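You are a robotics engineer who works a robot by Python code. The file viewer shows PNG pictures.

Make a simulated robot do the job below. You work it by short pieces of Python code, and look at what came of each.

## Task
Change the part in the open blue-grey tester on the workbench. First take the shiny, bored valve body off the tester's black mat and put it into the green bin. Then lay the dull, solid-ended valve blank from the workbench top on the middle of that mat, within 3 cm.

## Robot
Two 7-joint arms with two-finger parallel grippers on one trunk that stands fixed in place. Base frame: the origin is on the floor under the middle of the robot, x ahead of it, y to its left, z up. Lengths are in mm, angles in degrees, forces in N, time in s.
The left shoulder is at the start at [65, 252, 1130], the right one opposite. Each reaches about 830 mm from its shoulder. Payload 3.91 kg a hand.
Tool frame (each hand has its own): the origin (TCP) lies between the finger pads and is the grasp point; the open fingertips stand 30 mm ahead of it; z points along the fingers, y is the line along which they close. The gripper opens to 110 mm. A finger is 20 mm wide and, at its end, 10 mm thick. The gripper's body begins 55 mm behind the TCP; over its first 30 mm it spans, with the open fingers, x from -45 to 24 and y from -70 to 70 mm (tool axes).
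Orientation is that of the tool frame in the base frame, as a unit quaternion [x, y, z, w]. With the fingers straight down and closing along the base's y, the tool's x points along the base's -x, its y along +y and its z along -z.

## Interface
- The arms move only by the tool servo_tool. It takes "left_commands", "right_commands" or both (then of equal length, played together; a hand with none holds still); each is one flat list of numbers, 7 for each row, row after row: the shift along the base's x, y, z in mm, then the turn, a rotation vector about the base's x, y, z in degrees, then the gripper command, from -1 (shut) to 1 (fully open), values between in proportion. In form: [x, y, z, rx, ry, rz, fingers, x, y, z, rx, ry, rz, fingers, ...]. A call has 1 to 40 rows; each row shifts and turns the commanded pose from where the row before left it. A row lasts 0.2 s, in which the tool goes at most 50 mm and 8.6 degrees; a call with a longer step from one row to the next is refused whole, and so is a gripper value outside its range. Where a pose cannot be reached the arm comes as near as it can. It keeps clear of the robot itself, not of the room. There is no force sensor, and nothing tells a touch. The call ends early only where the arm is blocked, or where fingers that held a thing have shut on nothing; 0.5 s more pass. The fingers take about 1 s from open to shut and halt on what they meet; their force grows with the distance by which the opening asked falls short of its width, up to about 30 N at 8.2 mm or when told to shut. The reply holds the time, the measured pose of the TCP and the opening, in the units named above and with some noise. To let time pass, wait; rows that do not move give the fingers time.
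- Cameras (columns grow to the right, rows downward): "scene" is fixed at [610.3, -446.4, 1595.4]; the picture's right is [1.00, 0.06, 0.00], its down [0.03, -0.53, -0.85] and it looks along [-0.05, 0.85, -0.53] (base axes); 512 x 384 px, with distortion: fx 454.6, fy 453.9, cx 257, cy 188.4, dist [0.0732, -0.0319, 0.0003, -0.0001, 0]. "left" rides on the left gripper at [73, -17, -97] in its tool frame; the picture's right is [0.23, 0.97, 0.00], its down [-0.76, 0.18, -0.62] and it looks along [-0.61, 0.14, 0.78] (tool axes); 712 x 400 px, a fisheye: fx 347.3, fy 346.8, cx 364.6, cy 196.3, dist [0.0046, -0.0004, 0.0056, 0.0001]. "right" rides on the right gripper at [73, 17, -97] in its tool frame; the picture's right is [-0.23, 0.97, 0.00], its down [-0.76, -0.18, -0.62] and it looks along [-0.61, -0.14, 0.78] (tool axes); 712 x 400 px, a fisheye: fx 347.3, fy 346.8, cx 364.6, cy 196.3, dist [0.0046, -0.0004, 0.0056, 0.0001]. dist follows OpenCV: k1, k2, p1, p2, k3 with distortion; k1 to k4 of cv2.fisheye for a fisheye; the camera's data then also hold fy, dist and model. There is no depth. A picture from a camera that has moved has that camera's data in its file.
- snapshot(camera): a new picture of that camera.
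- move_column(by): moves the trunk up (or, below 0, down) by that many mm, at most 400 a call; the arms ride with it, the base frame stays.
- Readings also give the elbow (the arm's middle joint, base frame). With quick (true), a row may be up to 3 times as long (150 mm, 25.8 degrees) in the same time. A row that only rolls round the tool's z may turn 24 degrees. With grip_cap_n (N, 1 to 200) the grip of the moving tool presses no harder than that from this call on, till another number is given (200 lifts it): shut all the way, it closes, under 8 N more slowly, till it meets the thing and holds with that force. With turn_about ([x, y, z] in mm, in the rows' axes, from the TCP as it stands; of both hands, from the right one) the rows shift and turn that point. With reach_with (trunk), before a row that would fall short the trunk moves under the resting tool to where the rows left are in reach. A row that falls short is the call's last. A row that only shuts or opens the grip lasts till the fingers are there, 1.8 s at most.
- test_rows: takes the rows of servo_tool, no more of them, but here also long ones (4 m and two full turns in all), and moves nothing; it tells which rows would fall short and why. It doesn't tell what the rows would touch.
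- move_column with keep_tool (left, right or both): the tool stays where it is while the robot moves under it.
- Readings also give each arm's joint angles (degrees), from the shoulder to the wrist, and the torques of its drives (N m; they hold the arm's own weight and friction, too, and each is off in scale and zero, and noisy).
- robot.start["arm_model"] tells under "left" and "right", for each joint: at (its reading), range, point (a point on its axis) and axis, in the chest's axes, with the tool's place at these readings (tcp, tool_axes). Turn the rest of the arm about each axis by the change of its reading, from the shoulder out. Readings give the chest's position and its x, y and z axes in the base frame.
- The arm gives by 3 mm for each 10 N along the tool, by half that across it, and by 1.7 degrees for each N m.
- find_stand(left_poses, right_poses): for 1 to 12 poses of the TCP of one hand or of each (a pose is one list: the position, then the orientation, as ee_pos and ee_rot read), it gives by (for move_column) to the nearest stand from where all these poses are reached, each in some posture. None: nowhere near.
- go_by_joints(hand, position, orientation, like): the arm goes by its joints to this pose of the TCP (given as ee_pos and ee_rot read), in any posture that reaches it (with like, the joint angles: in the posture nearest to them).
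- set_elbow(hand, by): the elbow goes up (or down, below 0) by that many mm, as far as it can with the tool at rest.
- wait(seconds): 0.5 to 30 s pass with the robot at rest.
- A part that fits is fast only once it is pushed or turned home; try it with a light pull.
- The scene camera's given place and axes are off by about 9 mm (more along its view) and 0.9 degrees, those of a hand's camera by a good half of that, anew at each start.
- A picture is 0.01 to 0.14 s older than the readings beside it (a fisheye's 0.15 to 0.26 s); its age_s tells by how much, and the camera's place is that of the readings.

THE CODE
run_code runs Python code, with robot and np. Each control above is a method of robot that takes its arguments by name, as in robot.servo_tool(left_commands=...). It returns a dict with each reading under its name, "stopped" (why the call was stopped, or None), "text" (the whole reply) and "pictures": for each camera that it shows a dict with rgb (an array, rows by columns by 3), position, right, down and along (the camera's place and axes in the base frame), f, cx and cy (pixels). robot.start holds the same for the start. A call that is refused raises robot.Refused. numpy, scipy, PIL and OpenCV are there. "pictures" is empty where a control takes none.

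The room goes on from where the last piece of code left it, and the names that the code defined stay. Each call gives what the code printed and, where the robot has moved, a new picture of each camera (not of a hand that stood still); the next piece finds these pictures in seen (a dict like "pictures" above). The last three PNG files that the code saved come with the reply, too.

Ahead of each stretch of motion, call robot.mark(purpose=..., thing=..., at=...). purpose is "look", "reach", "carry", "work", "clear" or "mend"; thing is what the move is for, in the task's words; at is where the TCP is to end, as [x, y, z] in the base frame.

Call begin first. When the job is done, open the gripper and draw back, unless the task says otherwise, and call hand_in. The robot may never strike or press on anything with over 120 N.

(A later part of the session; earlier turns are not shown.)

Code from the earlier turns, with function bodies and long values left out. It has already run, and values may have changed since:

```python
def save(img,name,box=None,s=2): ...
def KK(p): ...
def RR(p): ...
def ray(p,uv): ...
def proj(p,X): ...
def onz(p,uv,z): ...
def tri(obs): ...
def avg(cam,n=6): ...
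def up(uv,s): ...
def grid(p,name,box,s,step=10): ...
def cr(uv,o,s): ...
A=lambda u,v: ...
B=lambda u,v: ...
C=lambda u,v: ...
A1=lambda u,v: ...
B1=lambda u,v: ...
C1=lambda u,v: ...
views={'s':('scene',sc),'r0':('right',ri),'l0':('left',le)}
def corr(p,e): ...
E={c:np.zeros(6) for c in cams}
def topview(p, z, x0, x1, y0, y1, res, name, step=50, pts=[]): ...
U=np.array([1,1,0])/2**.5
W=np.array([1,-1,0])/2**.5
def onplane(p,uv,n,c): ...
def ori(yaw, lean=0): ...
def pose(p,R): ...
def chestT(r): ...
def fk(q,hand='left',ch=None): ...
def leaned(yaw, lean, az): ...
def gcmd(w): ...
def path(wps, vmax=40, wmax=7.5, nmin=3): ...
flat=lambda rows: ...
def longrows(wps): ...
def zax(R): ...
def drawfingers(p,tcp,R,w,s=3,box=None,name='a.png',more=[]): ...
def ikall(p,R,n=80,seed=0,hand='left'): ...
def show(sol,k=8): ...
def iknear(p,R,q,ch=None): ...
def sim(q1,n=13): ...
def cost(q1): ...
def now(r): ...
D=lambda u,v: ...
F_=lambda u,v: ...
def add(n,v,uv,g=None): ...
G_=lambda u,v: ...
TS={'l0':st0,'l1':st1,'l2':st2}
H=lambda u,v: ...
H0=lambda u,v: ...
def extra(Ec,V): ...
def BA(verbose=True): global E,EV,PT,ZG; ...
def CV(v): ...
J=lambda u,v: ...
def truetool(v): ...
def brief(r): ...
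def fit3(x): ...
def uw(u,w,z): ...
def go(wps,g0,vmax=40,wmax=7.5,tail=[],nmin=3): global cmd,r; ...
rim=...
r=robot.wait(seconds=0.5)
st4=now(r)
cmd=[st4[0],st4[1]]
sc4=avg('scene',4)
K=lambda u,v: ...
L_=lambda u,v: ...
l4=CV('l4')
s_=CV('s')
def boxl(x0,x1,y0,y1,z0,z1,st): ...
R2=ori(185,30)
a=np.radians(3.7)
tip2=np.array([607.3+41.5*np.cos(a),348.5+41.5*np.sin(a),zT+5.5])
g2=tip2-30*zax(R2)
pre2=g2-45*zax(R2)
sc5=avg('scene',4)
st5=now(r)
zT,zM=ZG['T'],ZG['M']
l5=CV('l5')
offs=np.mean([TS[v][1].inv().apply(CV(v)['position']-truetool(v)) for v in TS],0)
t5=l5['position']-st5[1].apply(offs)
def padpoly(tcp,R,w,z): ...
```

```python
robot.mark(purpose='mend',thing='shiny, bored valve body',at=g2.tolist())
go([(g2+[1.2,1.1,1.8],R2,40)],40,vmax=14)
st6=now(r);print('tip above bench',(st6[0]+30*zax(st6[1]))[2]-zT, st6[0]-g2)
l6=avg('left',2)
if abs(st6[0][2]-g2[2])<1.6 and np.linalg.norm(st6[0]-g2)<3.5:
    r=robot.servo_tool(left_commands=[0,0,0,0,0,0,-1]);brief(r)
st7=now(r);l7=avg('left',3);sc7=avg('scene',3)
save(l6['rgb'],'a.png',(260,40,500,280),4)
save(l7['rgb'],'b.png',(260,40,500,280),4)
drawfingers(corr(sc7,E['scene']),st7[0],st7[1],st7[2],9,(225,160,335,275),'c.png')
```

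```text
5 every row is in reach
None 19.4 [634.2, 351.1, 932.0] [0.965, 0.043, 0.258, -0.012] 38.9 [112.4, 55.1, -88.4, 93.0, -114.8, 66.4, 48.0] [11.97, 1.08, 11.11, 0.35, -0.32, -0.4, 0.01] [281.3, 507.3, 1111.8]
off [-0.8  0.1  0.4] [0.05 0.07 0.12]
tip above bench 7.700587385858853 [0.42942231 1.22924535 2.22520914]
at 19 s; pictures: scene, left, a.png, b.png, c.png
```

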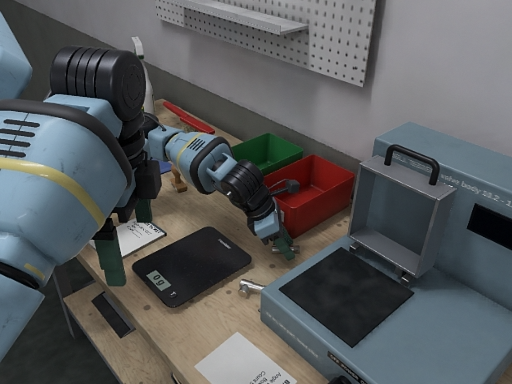

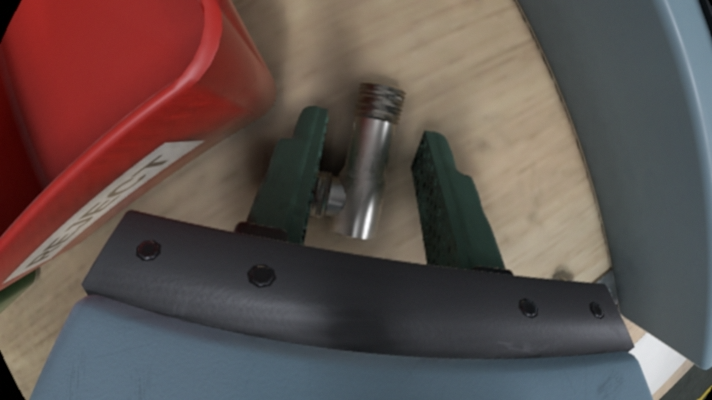

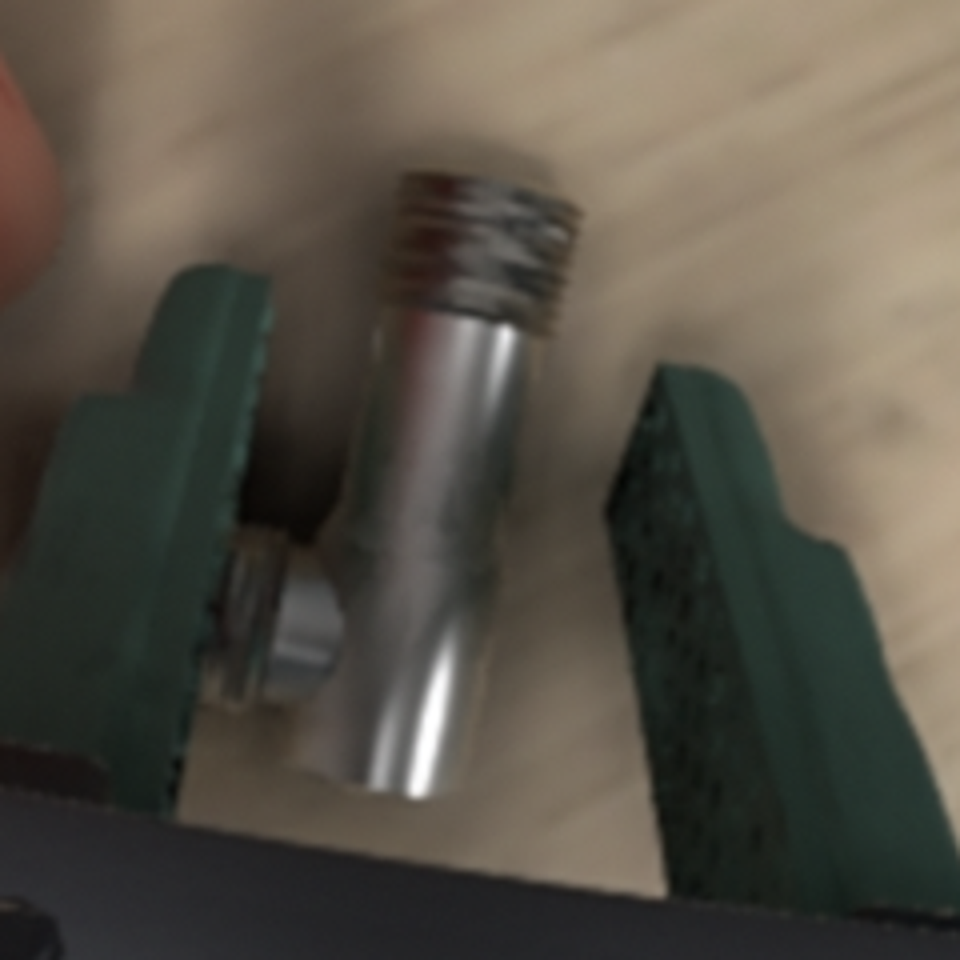

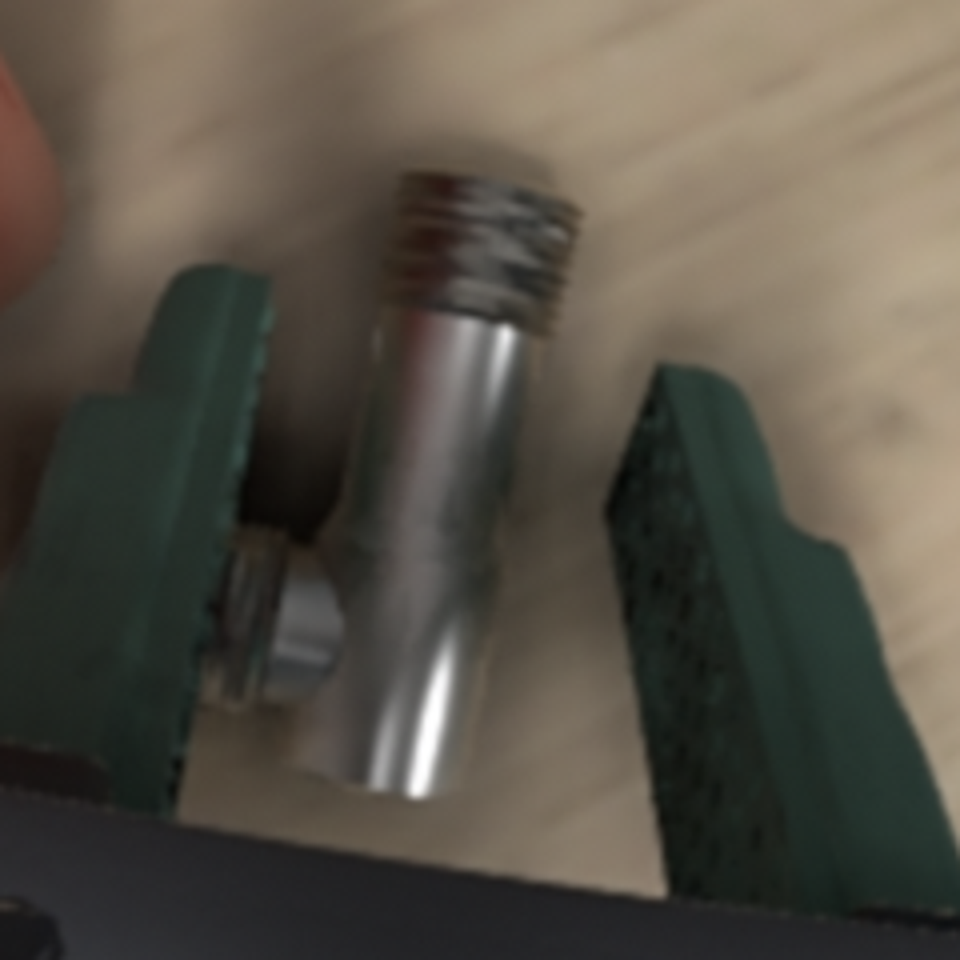

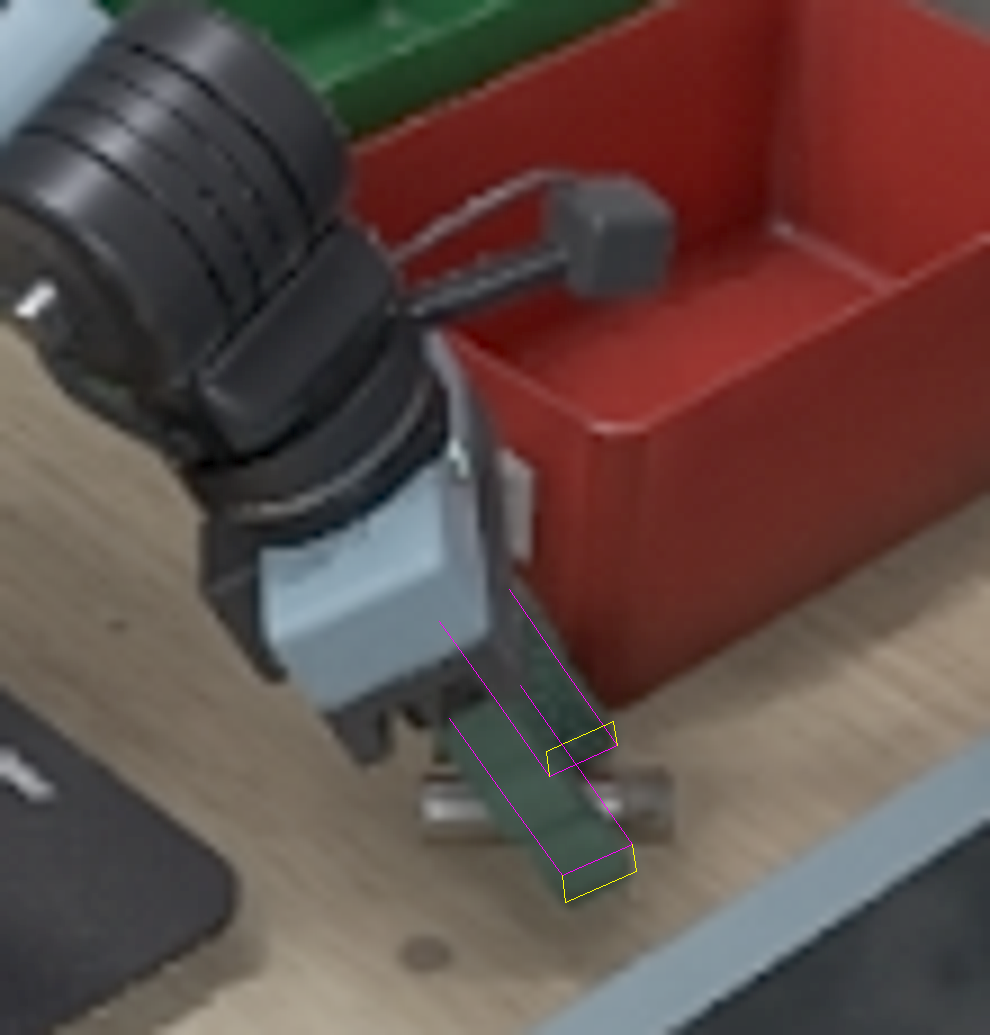

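```python
print(l6['position']-views['l5'][1]['position']+t5, l7['position']-views['l5'][1]['position']+t5,g2)
N=lambda u,v:cr((u,v),(260,40),4)
c7=corr(l7,E['left']+EV['l5'])
for nm,uv in [('thr L',(400,178)),('thr R',(585,210)),('thr start L',(385,300)),('thr start R',(553,335)),('end',(395,797))]:
    print(nm,onz(c7,N(*uv),zT+10.4).round(1))
print(proj(c7,[PT['rejTR'],PT['rejBR'],PT['rejBL']]))
t7=c7['position']-st7[1].apply(offs)
topview(c7,zT+10.4,590,690,300,400,.1,'a.png',step=10,pts=padpoly(t7,R2,39,zT+10.4))
save(l7['rgb'],'b.png',(0,120,240,300),5)
```

```text
[634.33392012 351.80834727 932.76060066] [634.33392012 351.80834727 932.76060066] [633.77057769 349.87075465 929.77479086]
thr L [669.9 364.2 908.7]
thr R [672.6 344.8 908.7]
thr start L [657.2 362.1 908.7]
thr start R [658.8 344.3 908.7]
end [607.  346.4 908.7]
[[163.84779467 149.95651038]
 [205.04439147 146.31723272]
 [ 50.314194   265.77325599]]
at 19 s; pictures: a.png, b.png
```

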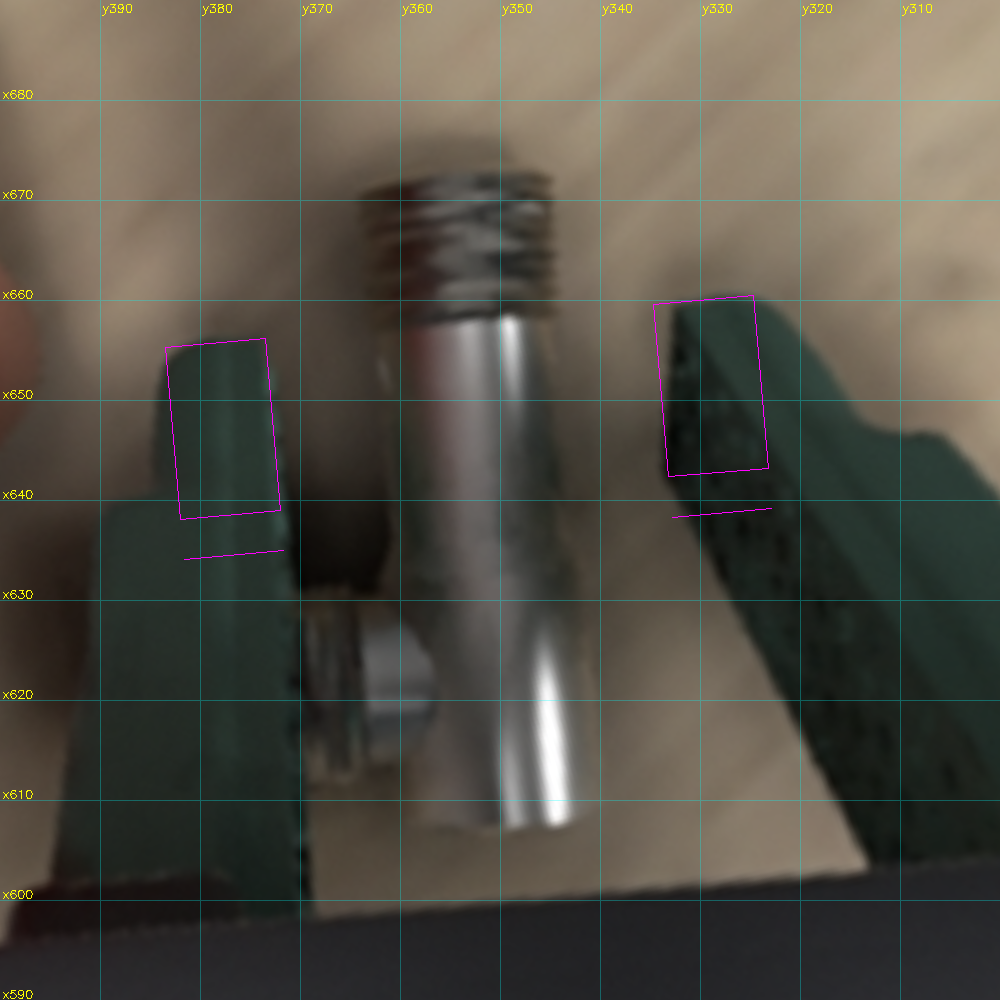

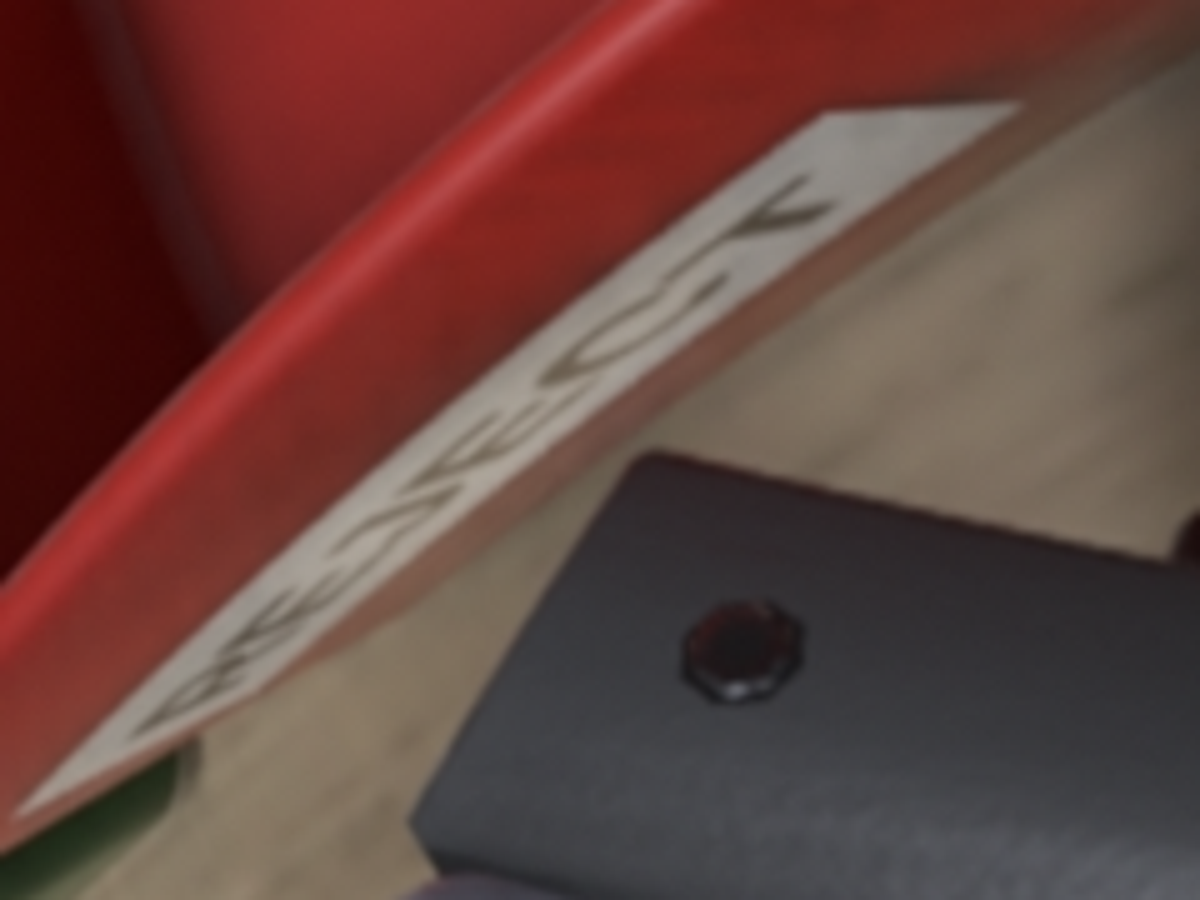

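```python
robot.mark(purpose='mend',thing='shiny, bored valve body',at=g2.tolist())
r=robot.servo_tool(left_commands=[0,0,-2.5,0,0,0,gcmd(34), 0,0,0,0,0,0,gcmd(28), 0,0,0,0,0,0,-1]);brief(r)
cmd[0]=cmd[0]+[0,0,-2.5]
st7=now(r);l7=avg('left',3);sc7=avg('scene',3)
print('tip above bench',(st7[0]+30*zax(st7[1]))[2]-zT, st7[0]-cmd[0])
save(l7['rgb'],'b.png',(260,40,500,280),4)
drawfingers(corr(sc7,E['scene']),st7[0],st7[1],st7[2],9,(225,160,335,275),'c.png')
```

```text
None 20.3 [635.0, 350.6, 930.9] [0.965, 0.042, 0.258, -0.012] 18.7 [112.2, 55.2, -88.4, 93.1, -115.0, 66.2, 48.0] [11.11, 1.72, 9.85, 0.04, -0.18, -0.17, 0.04] [278.2, 508.6, 1110.0]
tip above bench 6.600927773978583 [ 0.02942231 -0.37075465  1.82520914]
at 20 s; pictures: scene, left, b.png, c.png
```

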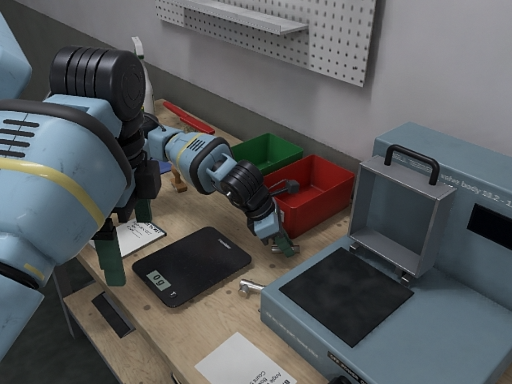

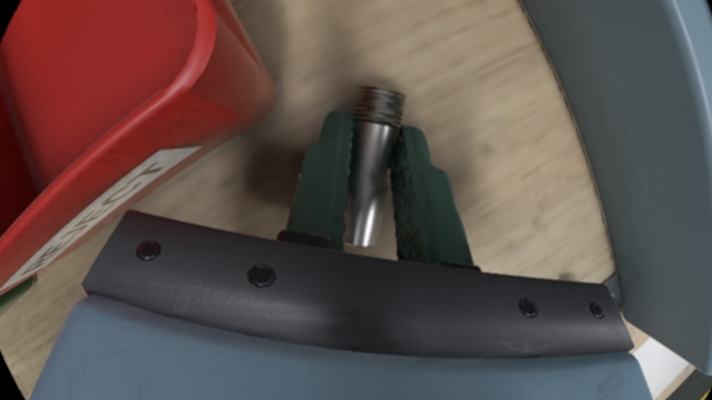

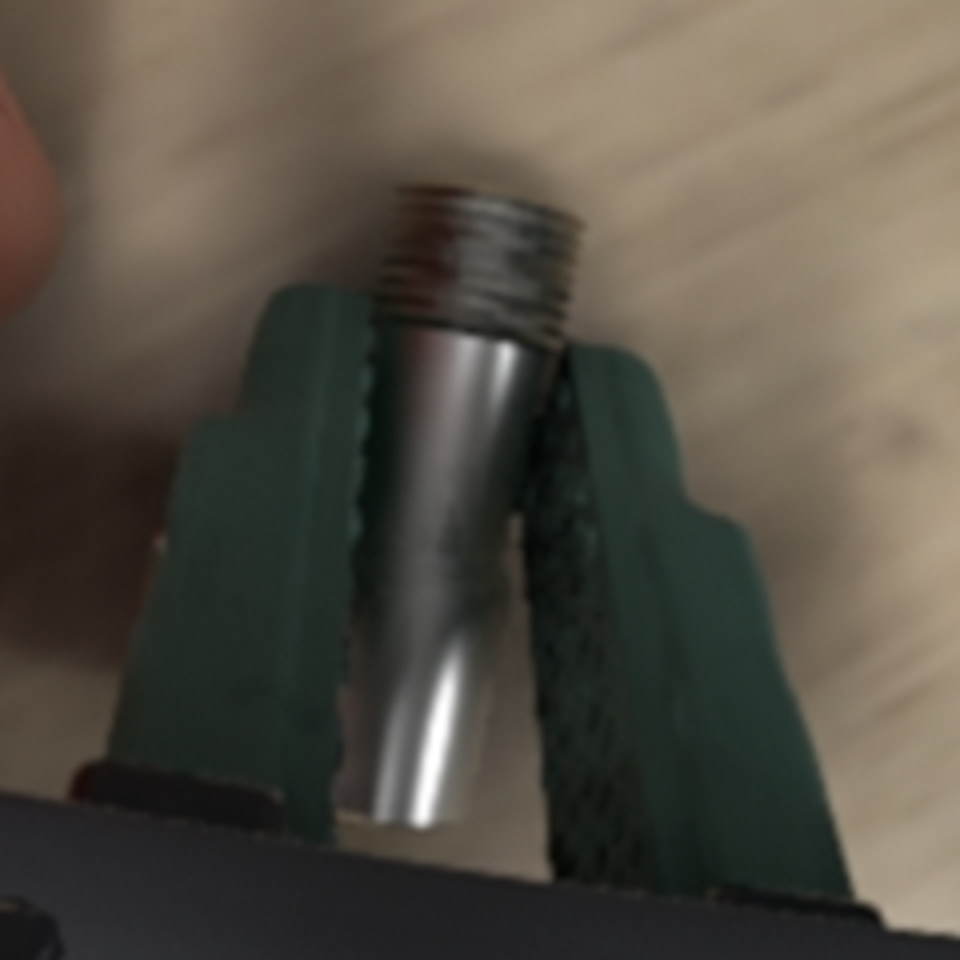

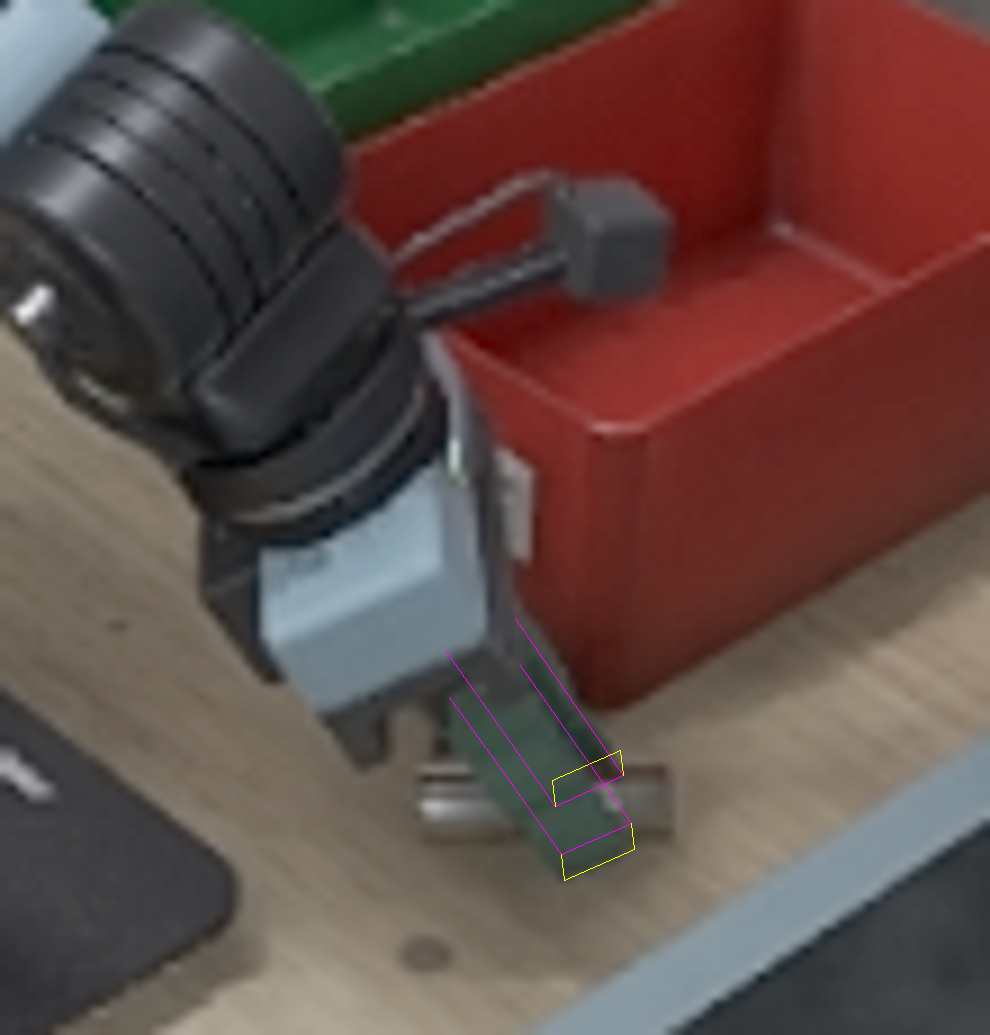

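```python
R3=ori(225,30);tip3=uw(872,-68,zT+2.5+7.5);g3=tip3-30*zax(R3)
robot.mark(purpose='carry',thing='shiny, bored valve body',at=g3.tolist())
go([(cmd[0]+[-18,0,30],R2,0)],0,vmax=15)
l8=avg('left',2)
save(np.hstack([l7['rgb'][60:270,290:470],l8['rgb'][60:270,290:470]]),'b.png',None,4)
save(avg('scene',3)['rgb'],'c.png',(225,160,335,275),8)
```

```text
4 every row is in reach
None 21.5 [616.8, 351.1, 956.8] [0.965, 0.042, 0.259, -0.011] 18.7 [114.3, 58.0, -86.9, 98.1, -113.7, 69.9, 48.9] [11.88, 0.88, 11.84, 0.24, -0.26, -0.37, -0.04] [268.1, 515.9, 1122.3]
off [-0.2  0.1 -2.3] [-0.03 -0.05 -0.02]
at 21 s; pictures: scene, left, b.png, c.png
```

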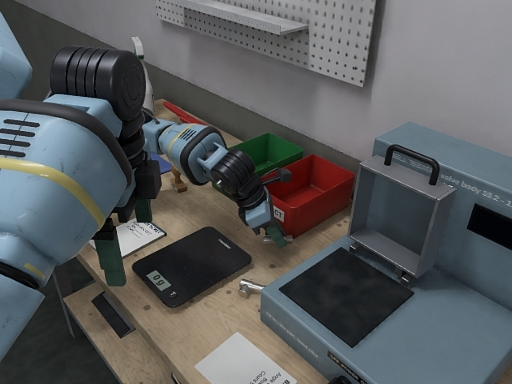

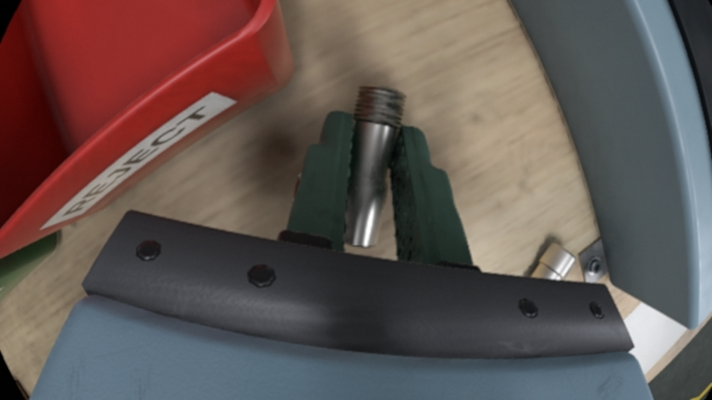

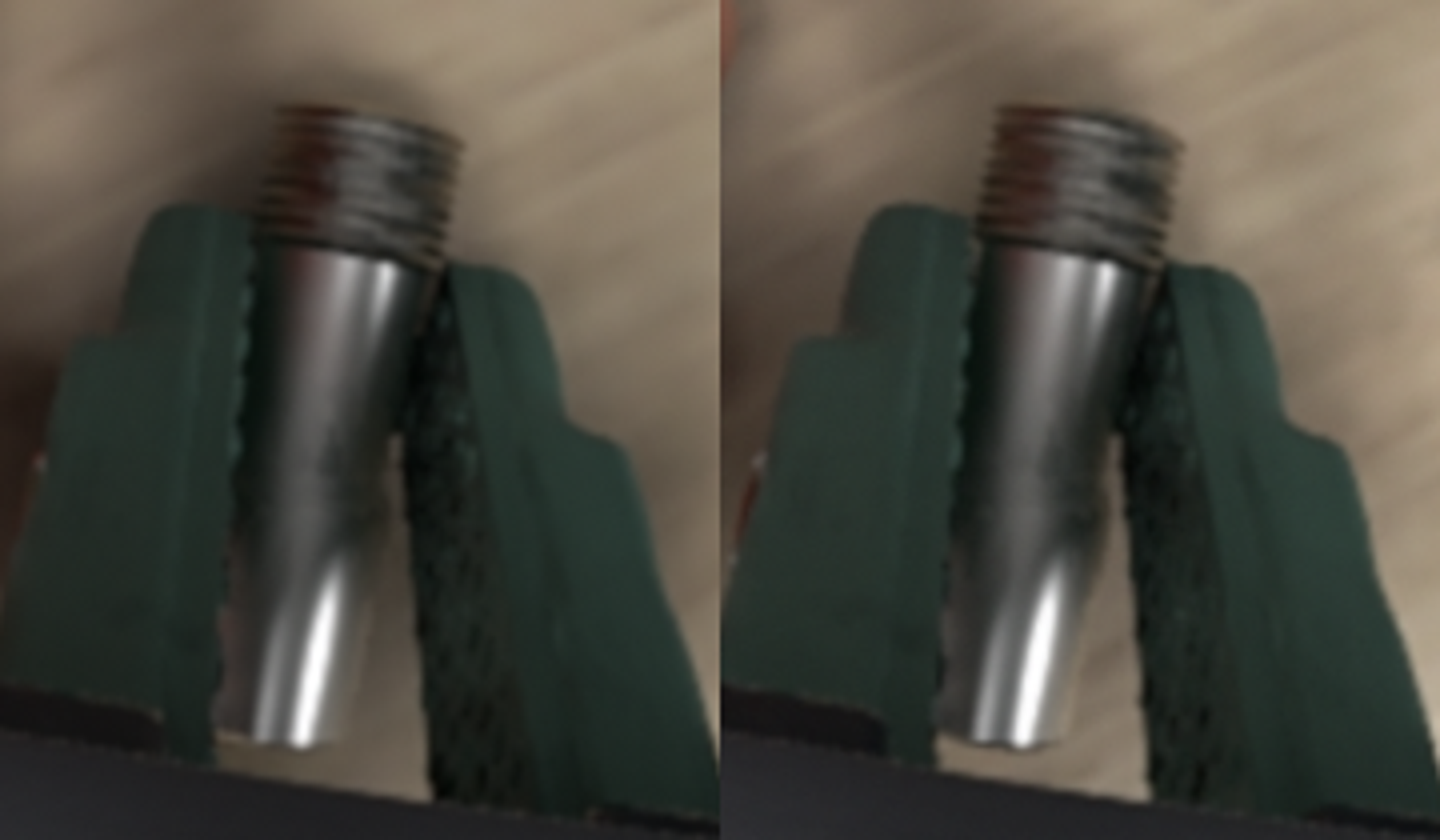

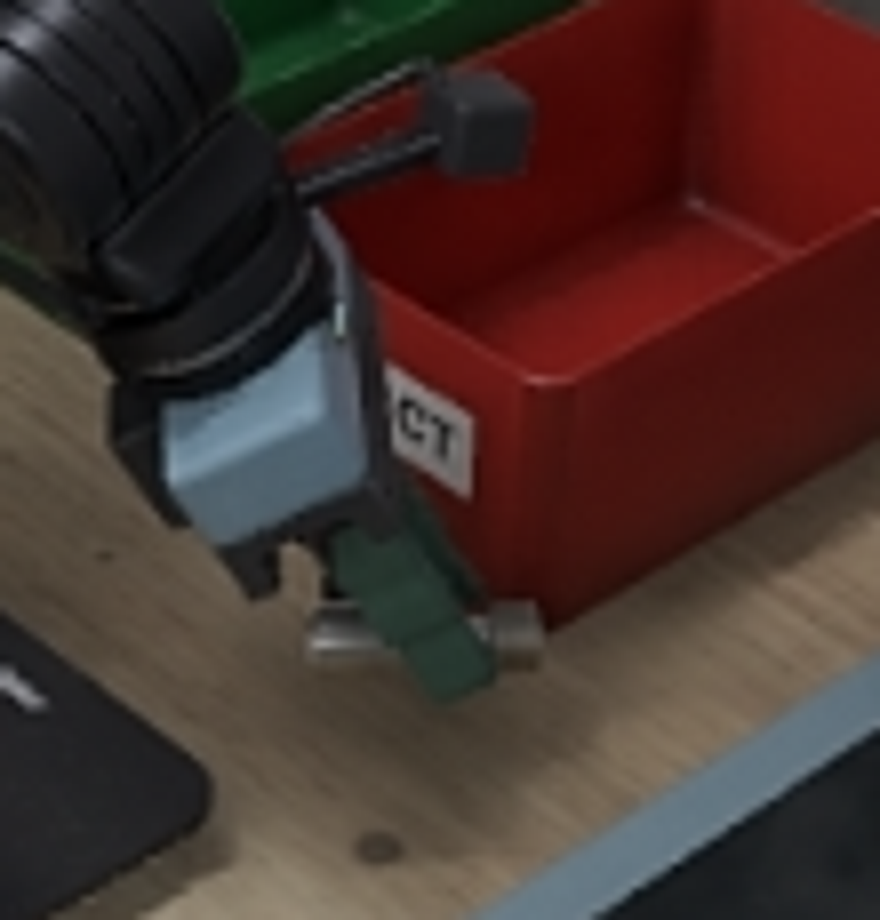

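```python
robot.mark(purpose='carry',thing='shiny, bored valve body',at=g3.tolist())
go([(uw(668,135,1030),ori(194,30),0),(uw(690,10,1060),ori(210,30),0),(uw(795,-64,1056),R3,0),(uw(838,-68,1010),R3,0)],0,vmax=36)
l9=avg('left',2);st9=now(r)
save(np.hstack([l7['rgb'][60:270,290:470],l9['rgb'][60:270,290:470]]),'b.png',None,4)
c9=corr(l9,E['left'])
drawfingers(c9,st9[0],st9[1],st9[2],2,None,'a.png',rim)
save(avg('scene',3)['rgb'],'c.png',(140,60,340,220),6)
```

```text
13 every row is in reach
None 24.5 [545.6, 639.2, 1010.4] [0.892, 0.37, 0.238, -0.099] 18.7 [119.2, 76.3, -84.5, 81.1, -113.8, 78.0, 50.9] [8.66, -0.49, 10.78, 0.24, -0.41, -0.46, 0.04] [172.5, 567.2, 1137.6]
off [ 1.1 -1.4  0.4] [-0.06  0.1   0.06]
at 24 s; pictures: scene, left, b.png, a.png, c.png
```

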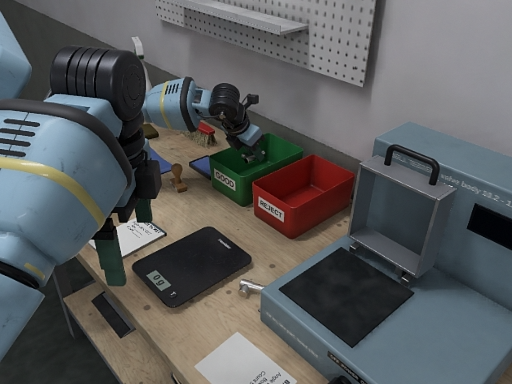

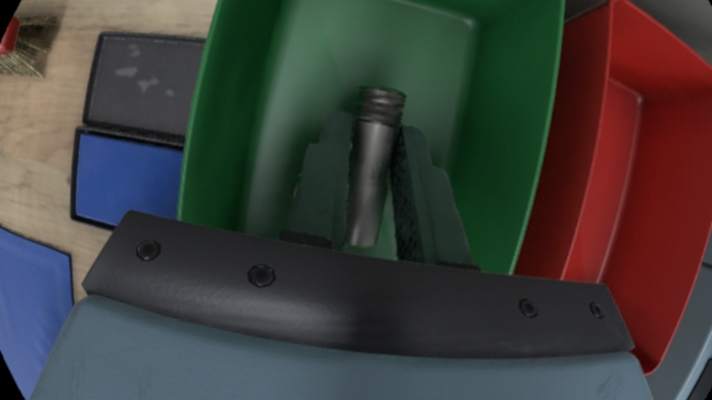

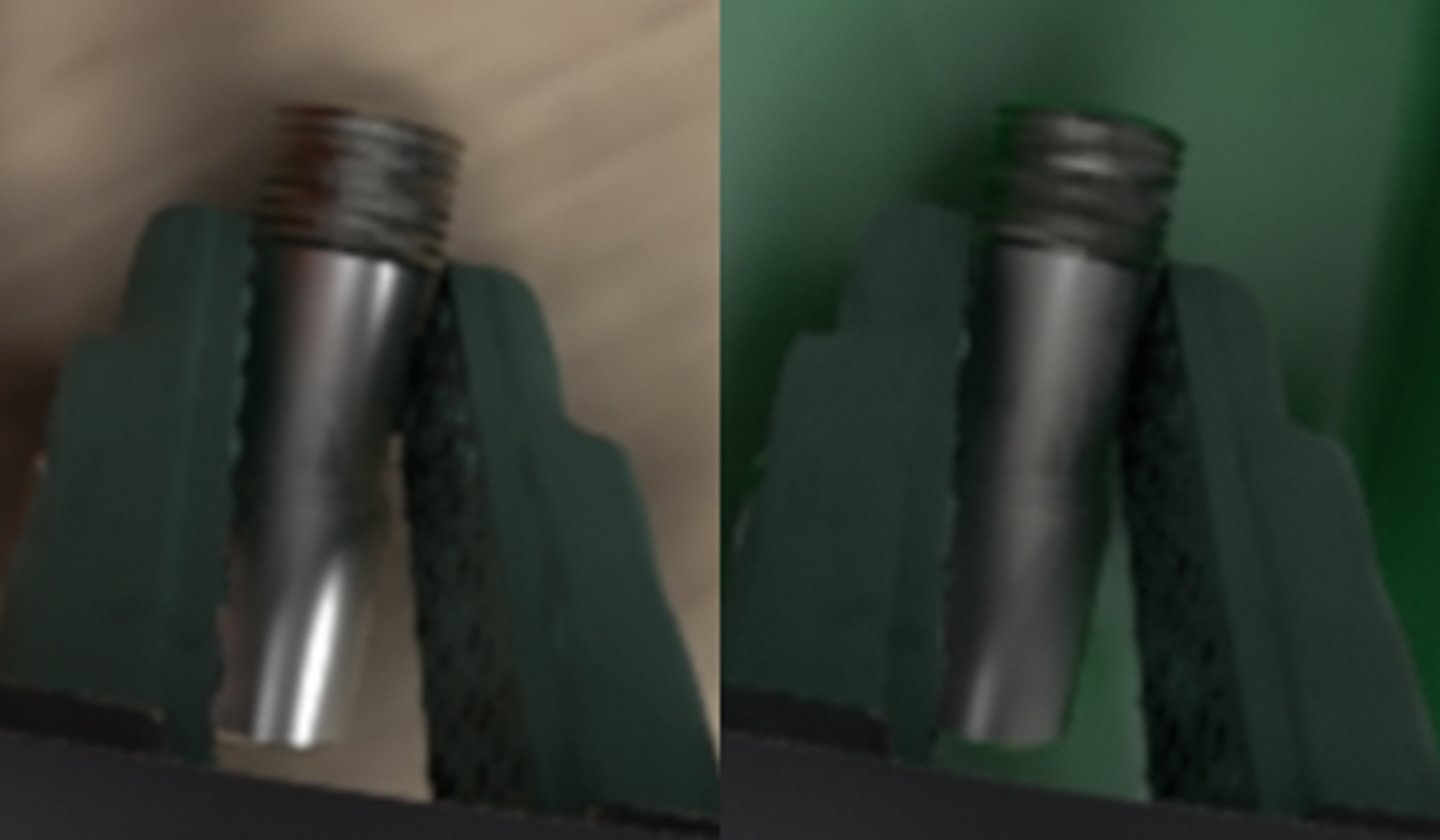

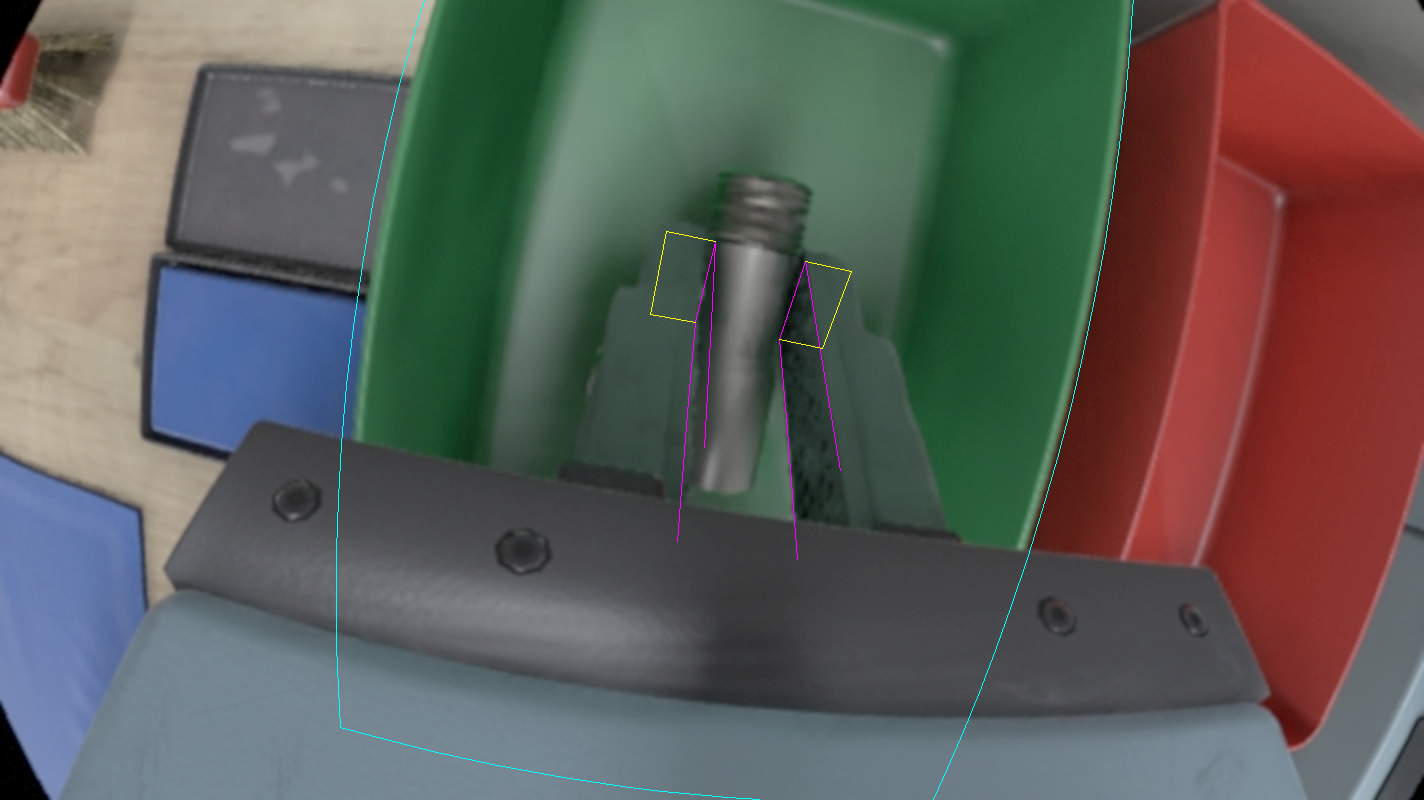

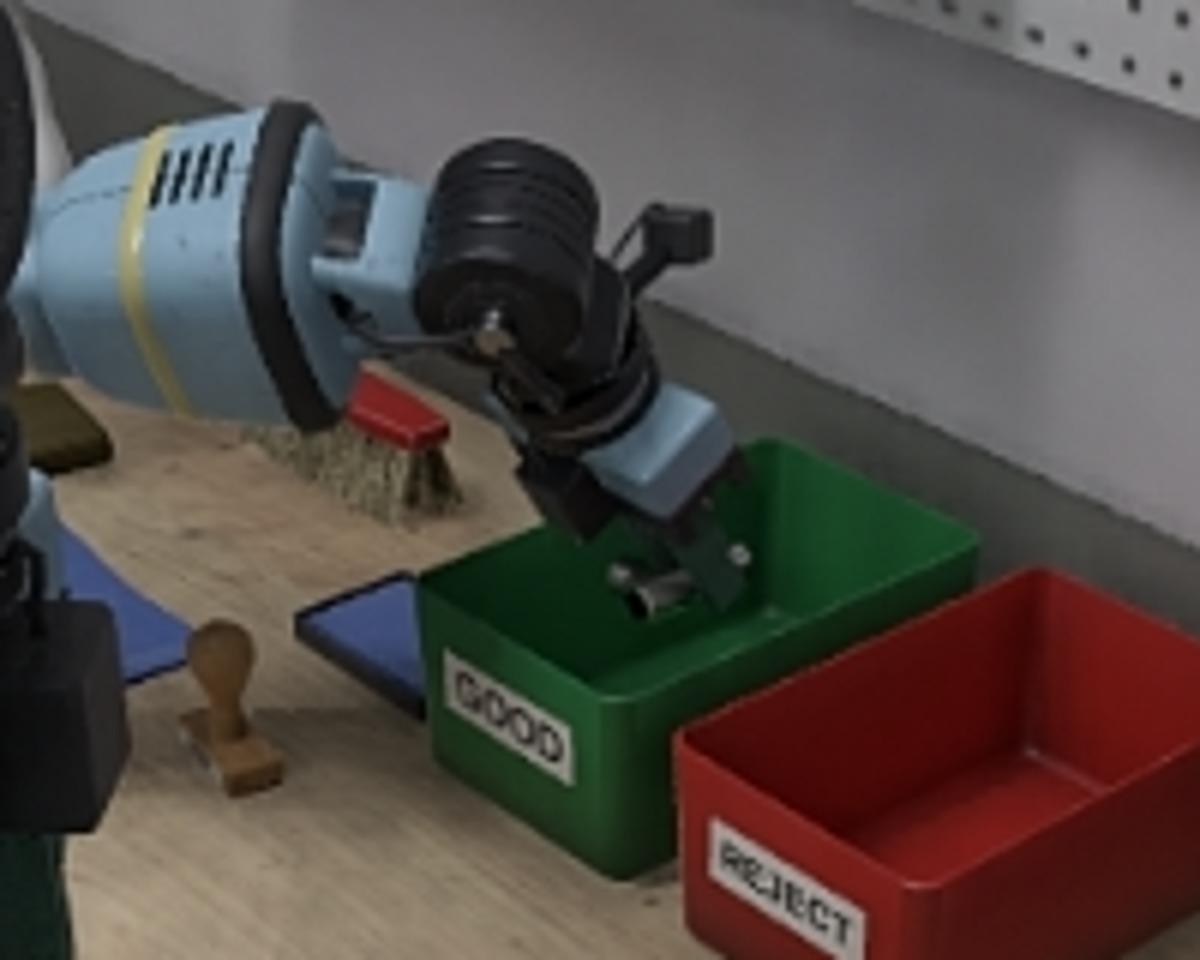

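```python
g3=uw(864,-67,933.5)
robot.mark(purpose='carry',thing='shiny, bored valve body',at=g3.tolist())
go([(g3,R3,0)],0,vmax=18)
l10=avg('left',2)
robot.mark(purpose='clear',thing='shiny, bored valve body',at=uw(828,-67,1010).tolist())
r=robot.servo_tool(left_commands=[0,0,0,0,0,0,gcmd(40)]);brief(r)
l11=avg('left',2)
save(np.hstack([l10['rgb'][60:270,270:490],l11['rgb'][60:270,270:490]]),'b.png',None,3)
```

```text
6 every row is in reach
None 26.1 [563.9, 657.3, 933.7] [0.892, 0.37, 0.24, -0.1] 18.7 [110.5, 73.0, -86.3, 73.4, -114.1, 66.4, 50.9] [8.19, 1.34, 8.67, 0.02, -0.06, -0.04, 0.0] [188.9, 562.3, 1117.4]
off [ 0.3 -1.   0.2] [ 0.13 -0.06  0.07]
None 26.7 [565.4, 656.7, 935.5] [0.892, 0.37, 0.241, -0.1] 39.9 [110.4, 73.1, -86.3, 73.6, -114.2, 66.3, 51.1] [7.53, 3.45, 8.07, -0.1, -0.16, 0.13, 0.04] [188.9, 562.3, 1117.4]
at 27 s; pictures: scene, left, b.png
```

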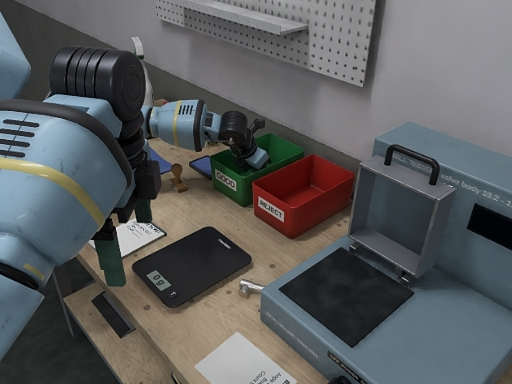

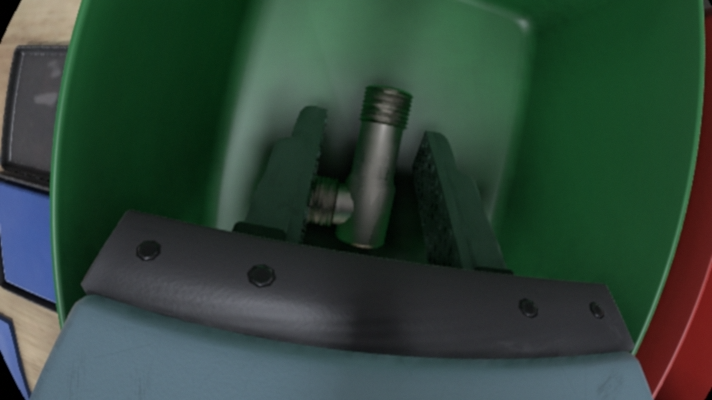

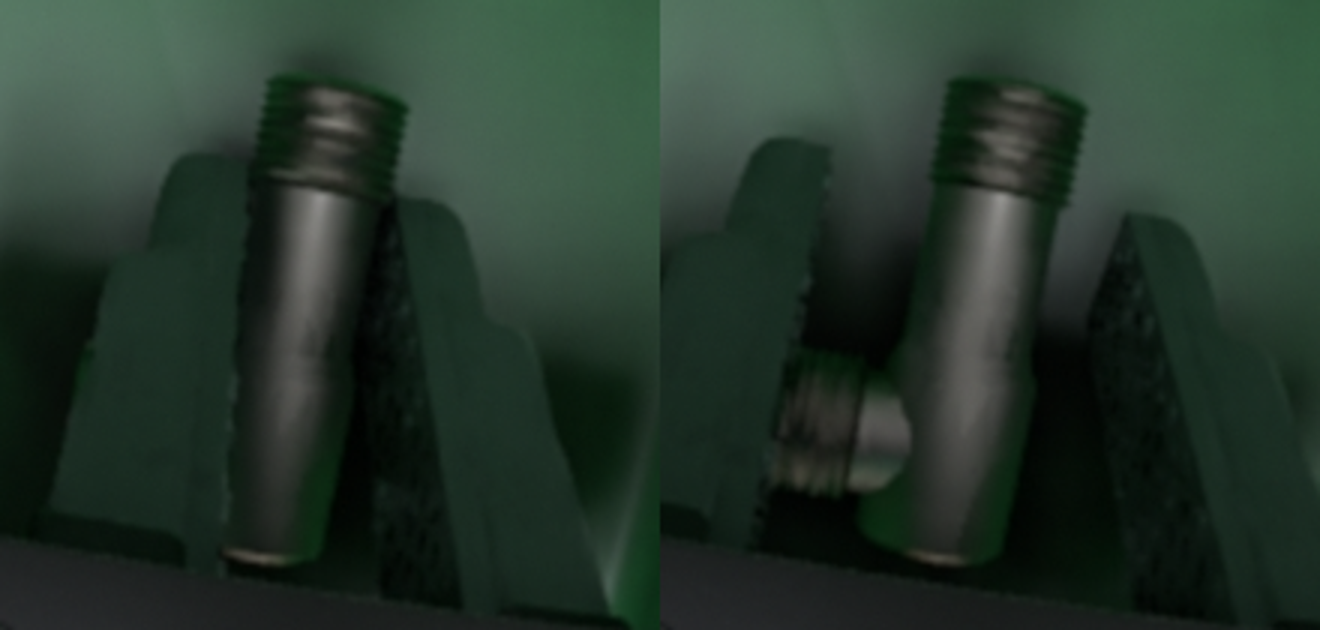

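```python
robot.mark(purpose='clear',thing='shiny, bored valve body',at=uw(830,-67,1035).tolist())
go([(uw(830,-67,1035),R3,40)],40,vmax=30)
l12=avg('left',2);save(l12['rgb'],'c.png',None,1.5)
R4=ori(163.3,30);a=np.radians(-16.7)
tip4=np.array([545.5+42*np.cos(a),236.5+42*np.sin(a),zT+6.3]);g4=tip4-30*zax(R4);pre4=g4-45*zax(R4)
robot.mark(purpose='reach',thing='dull, solid-ended valve blank',at=g4.tolist())
go([(uw(765,-35,1062),ori(217,30),40),(uw(625,120,1050),ori(185,30),42),(pre4,R4,42)],40,tail=[0,0,0,0,0,0,gcmd(42)])
views['l6']=('left',avg('left',4));sc6=avg('scene',4);st6=now(r)
print(st6[1].inv().apply(views['l6'][1]['position']-st6[0]))
drawfingers(CV('l6'),st6[0],st6[1],st6[2],2,None,'a.png')
topview(CV('l6'),zT+10.4,525,625,175,275,.1,'b.png',step=10,pts=padpoly(g4,R4,41,zT+10.4))
```

```text
6 every row is in reach
None 28.4 [538.8, 633.8, 1037.0] [0.892, 0.37, 0.24, -0.1] 39.9 [122.5, 76.9, -84.2, 83.1, -113.5, 81.7, 50.8] [8.4, -2.21, 10.57, -0.01, -0.28, -0.35, 0.02] [167.3, 568.0, 1143.4]
off [-0.7 -0.5  2. ] [ 0.13 -0.06  0.07]
13 every row is in reach
None 31.5 [550.3, 232.2, 967.3] [0.956, -0.141, 0.254, 0.036] 42.7 [115.5, 55.4, -87.2, 115.1, -111.5, 70.2, 46.3] [10.62, 0.01, 11.29, -0.2, -0.21, -0.25, 0.06] [280.7, 511.3, 1123.1]
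off [ 0.5 -3.  -2.3] [ 0.23  0.21 -0.04]
[ 73.18240367 -18.26302138 -98.98529104]
at 31 s; pictures: scene, left, c.png, a.png, b.png
```

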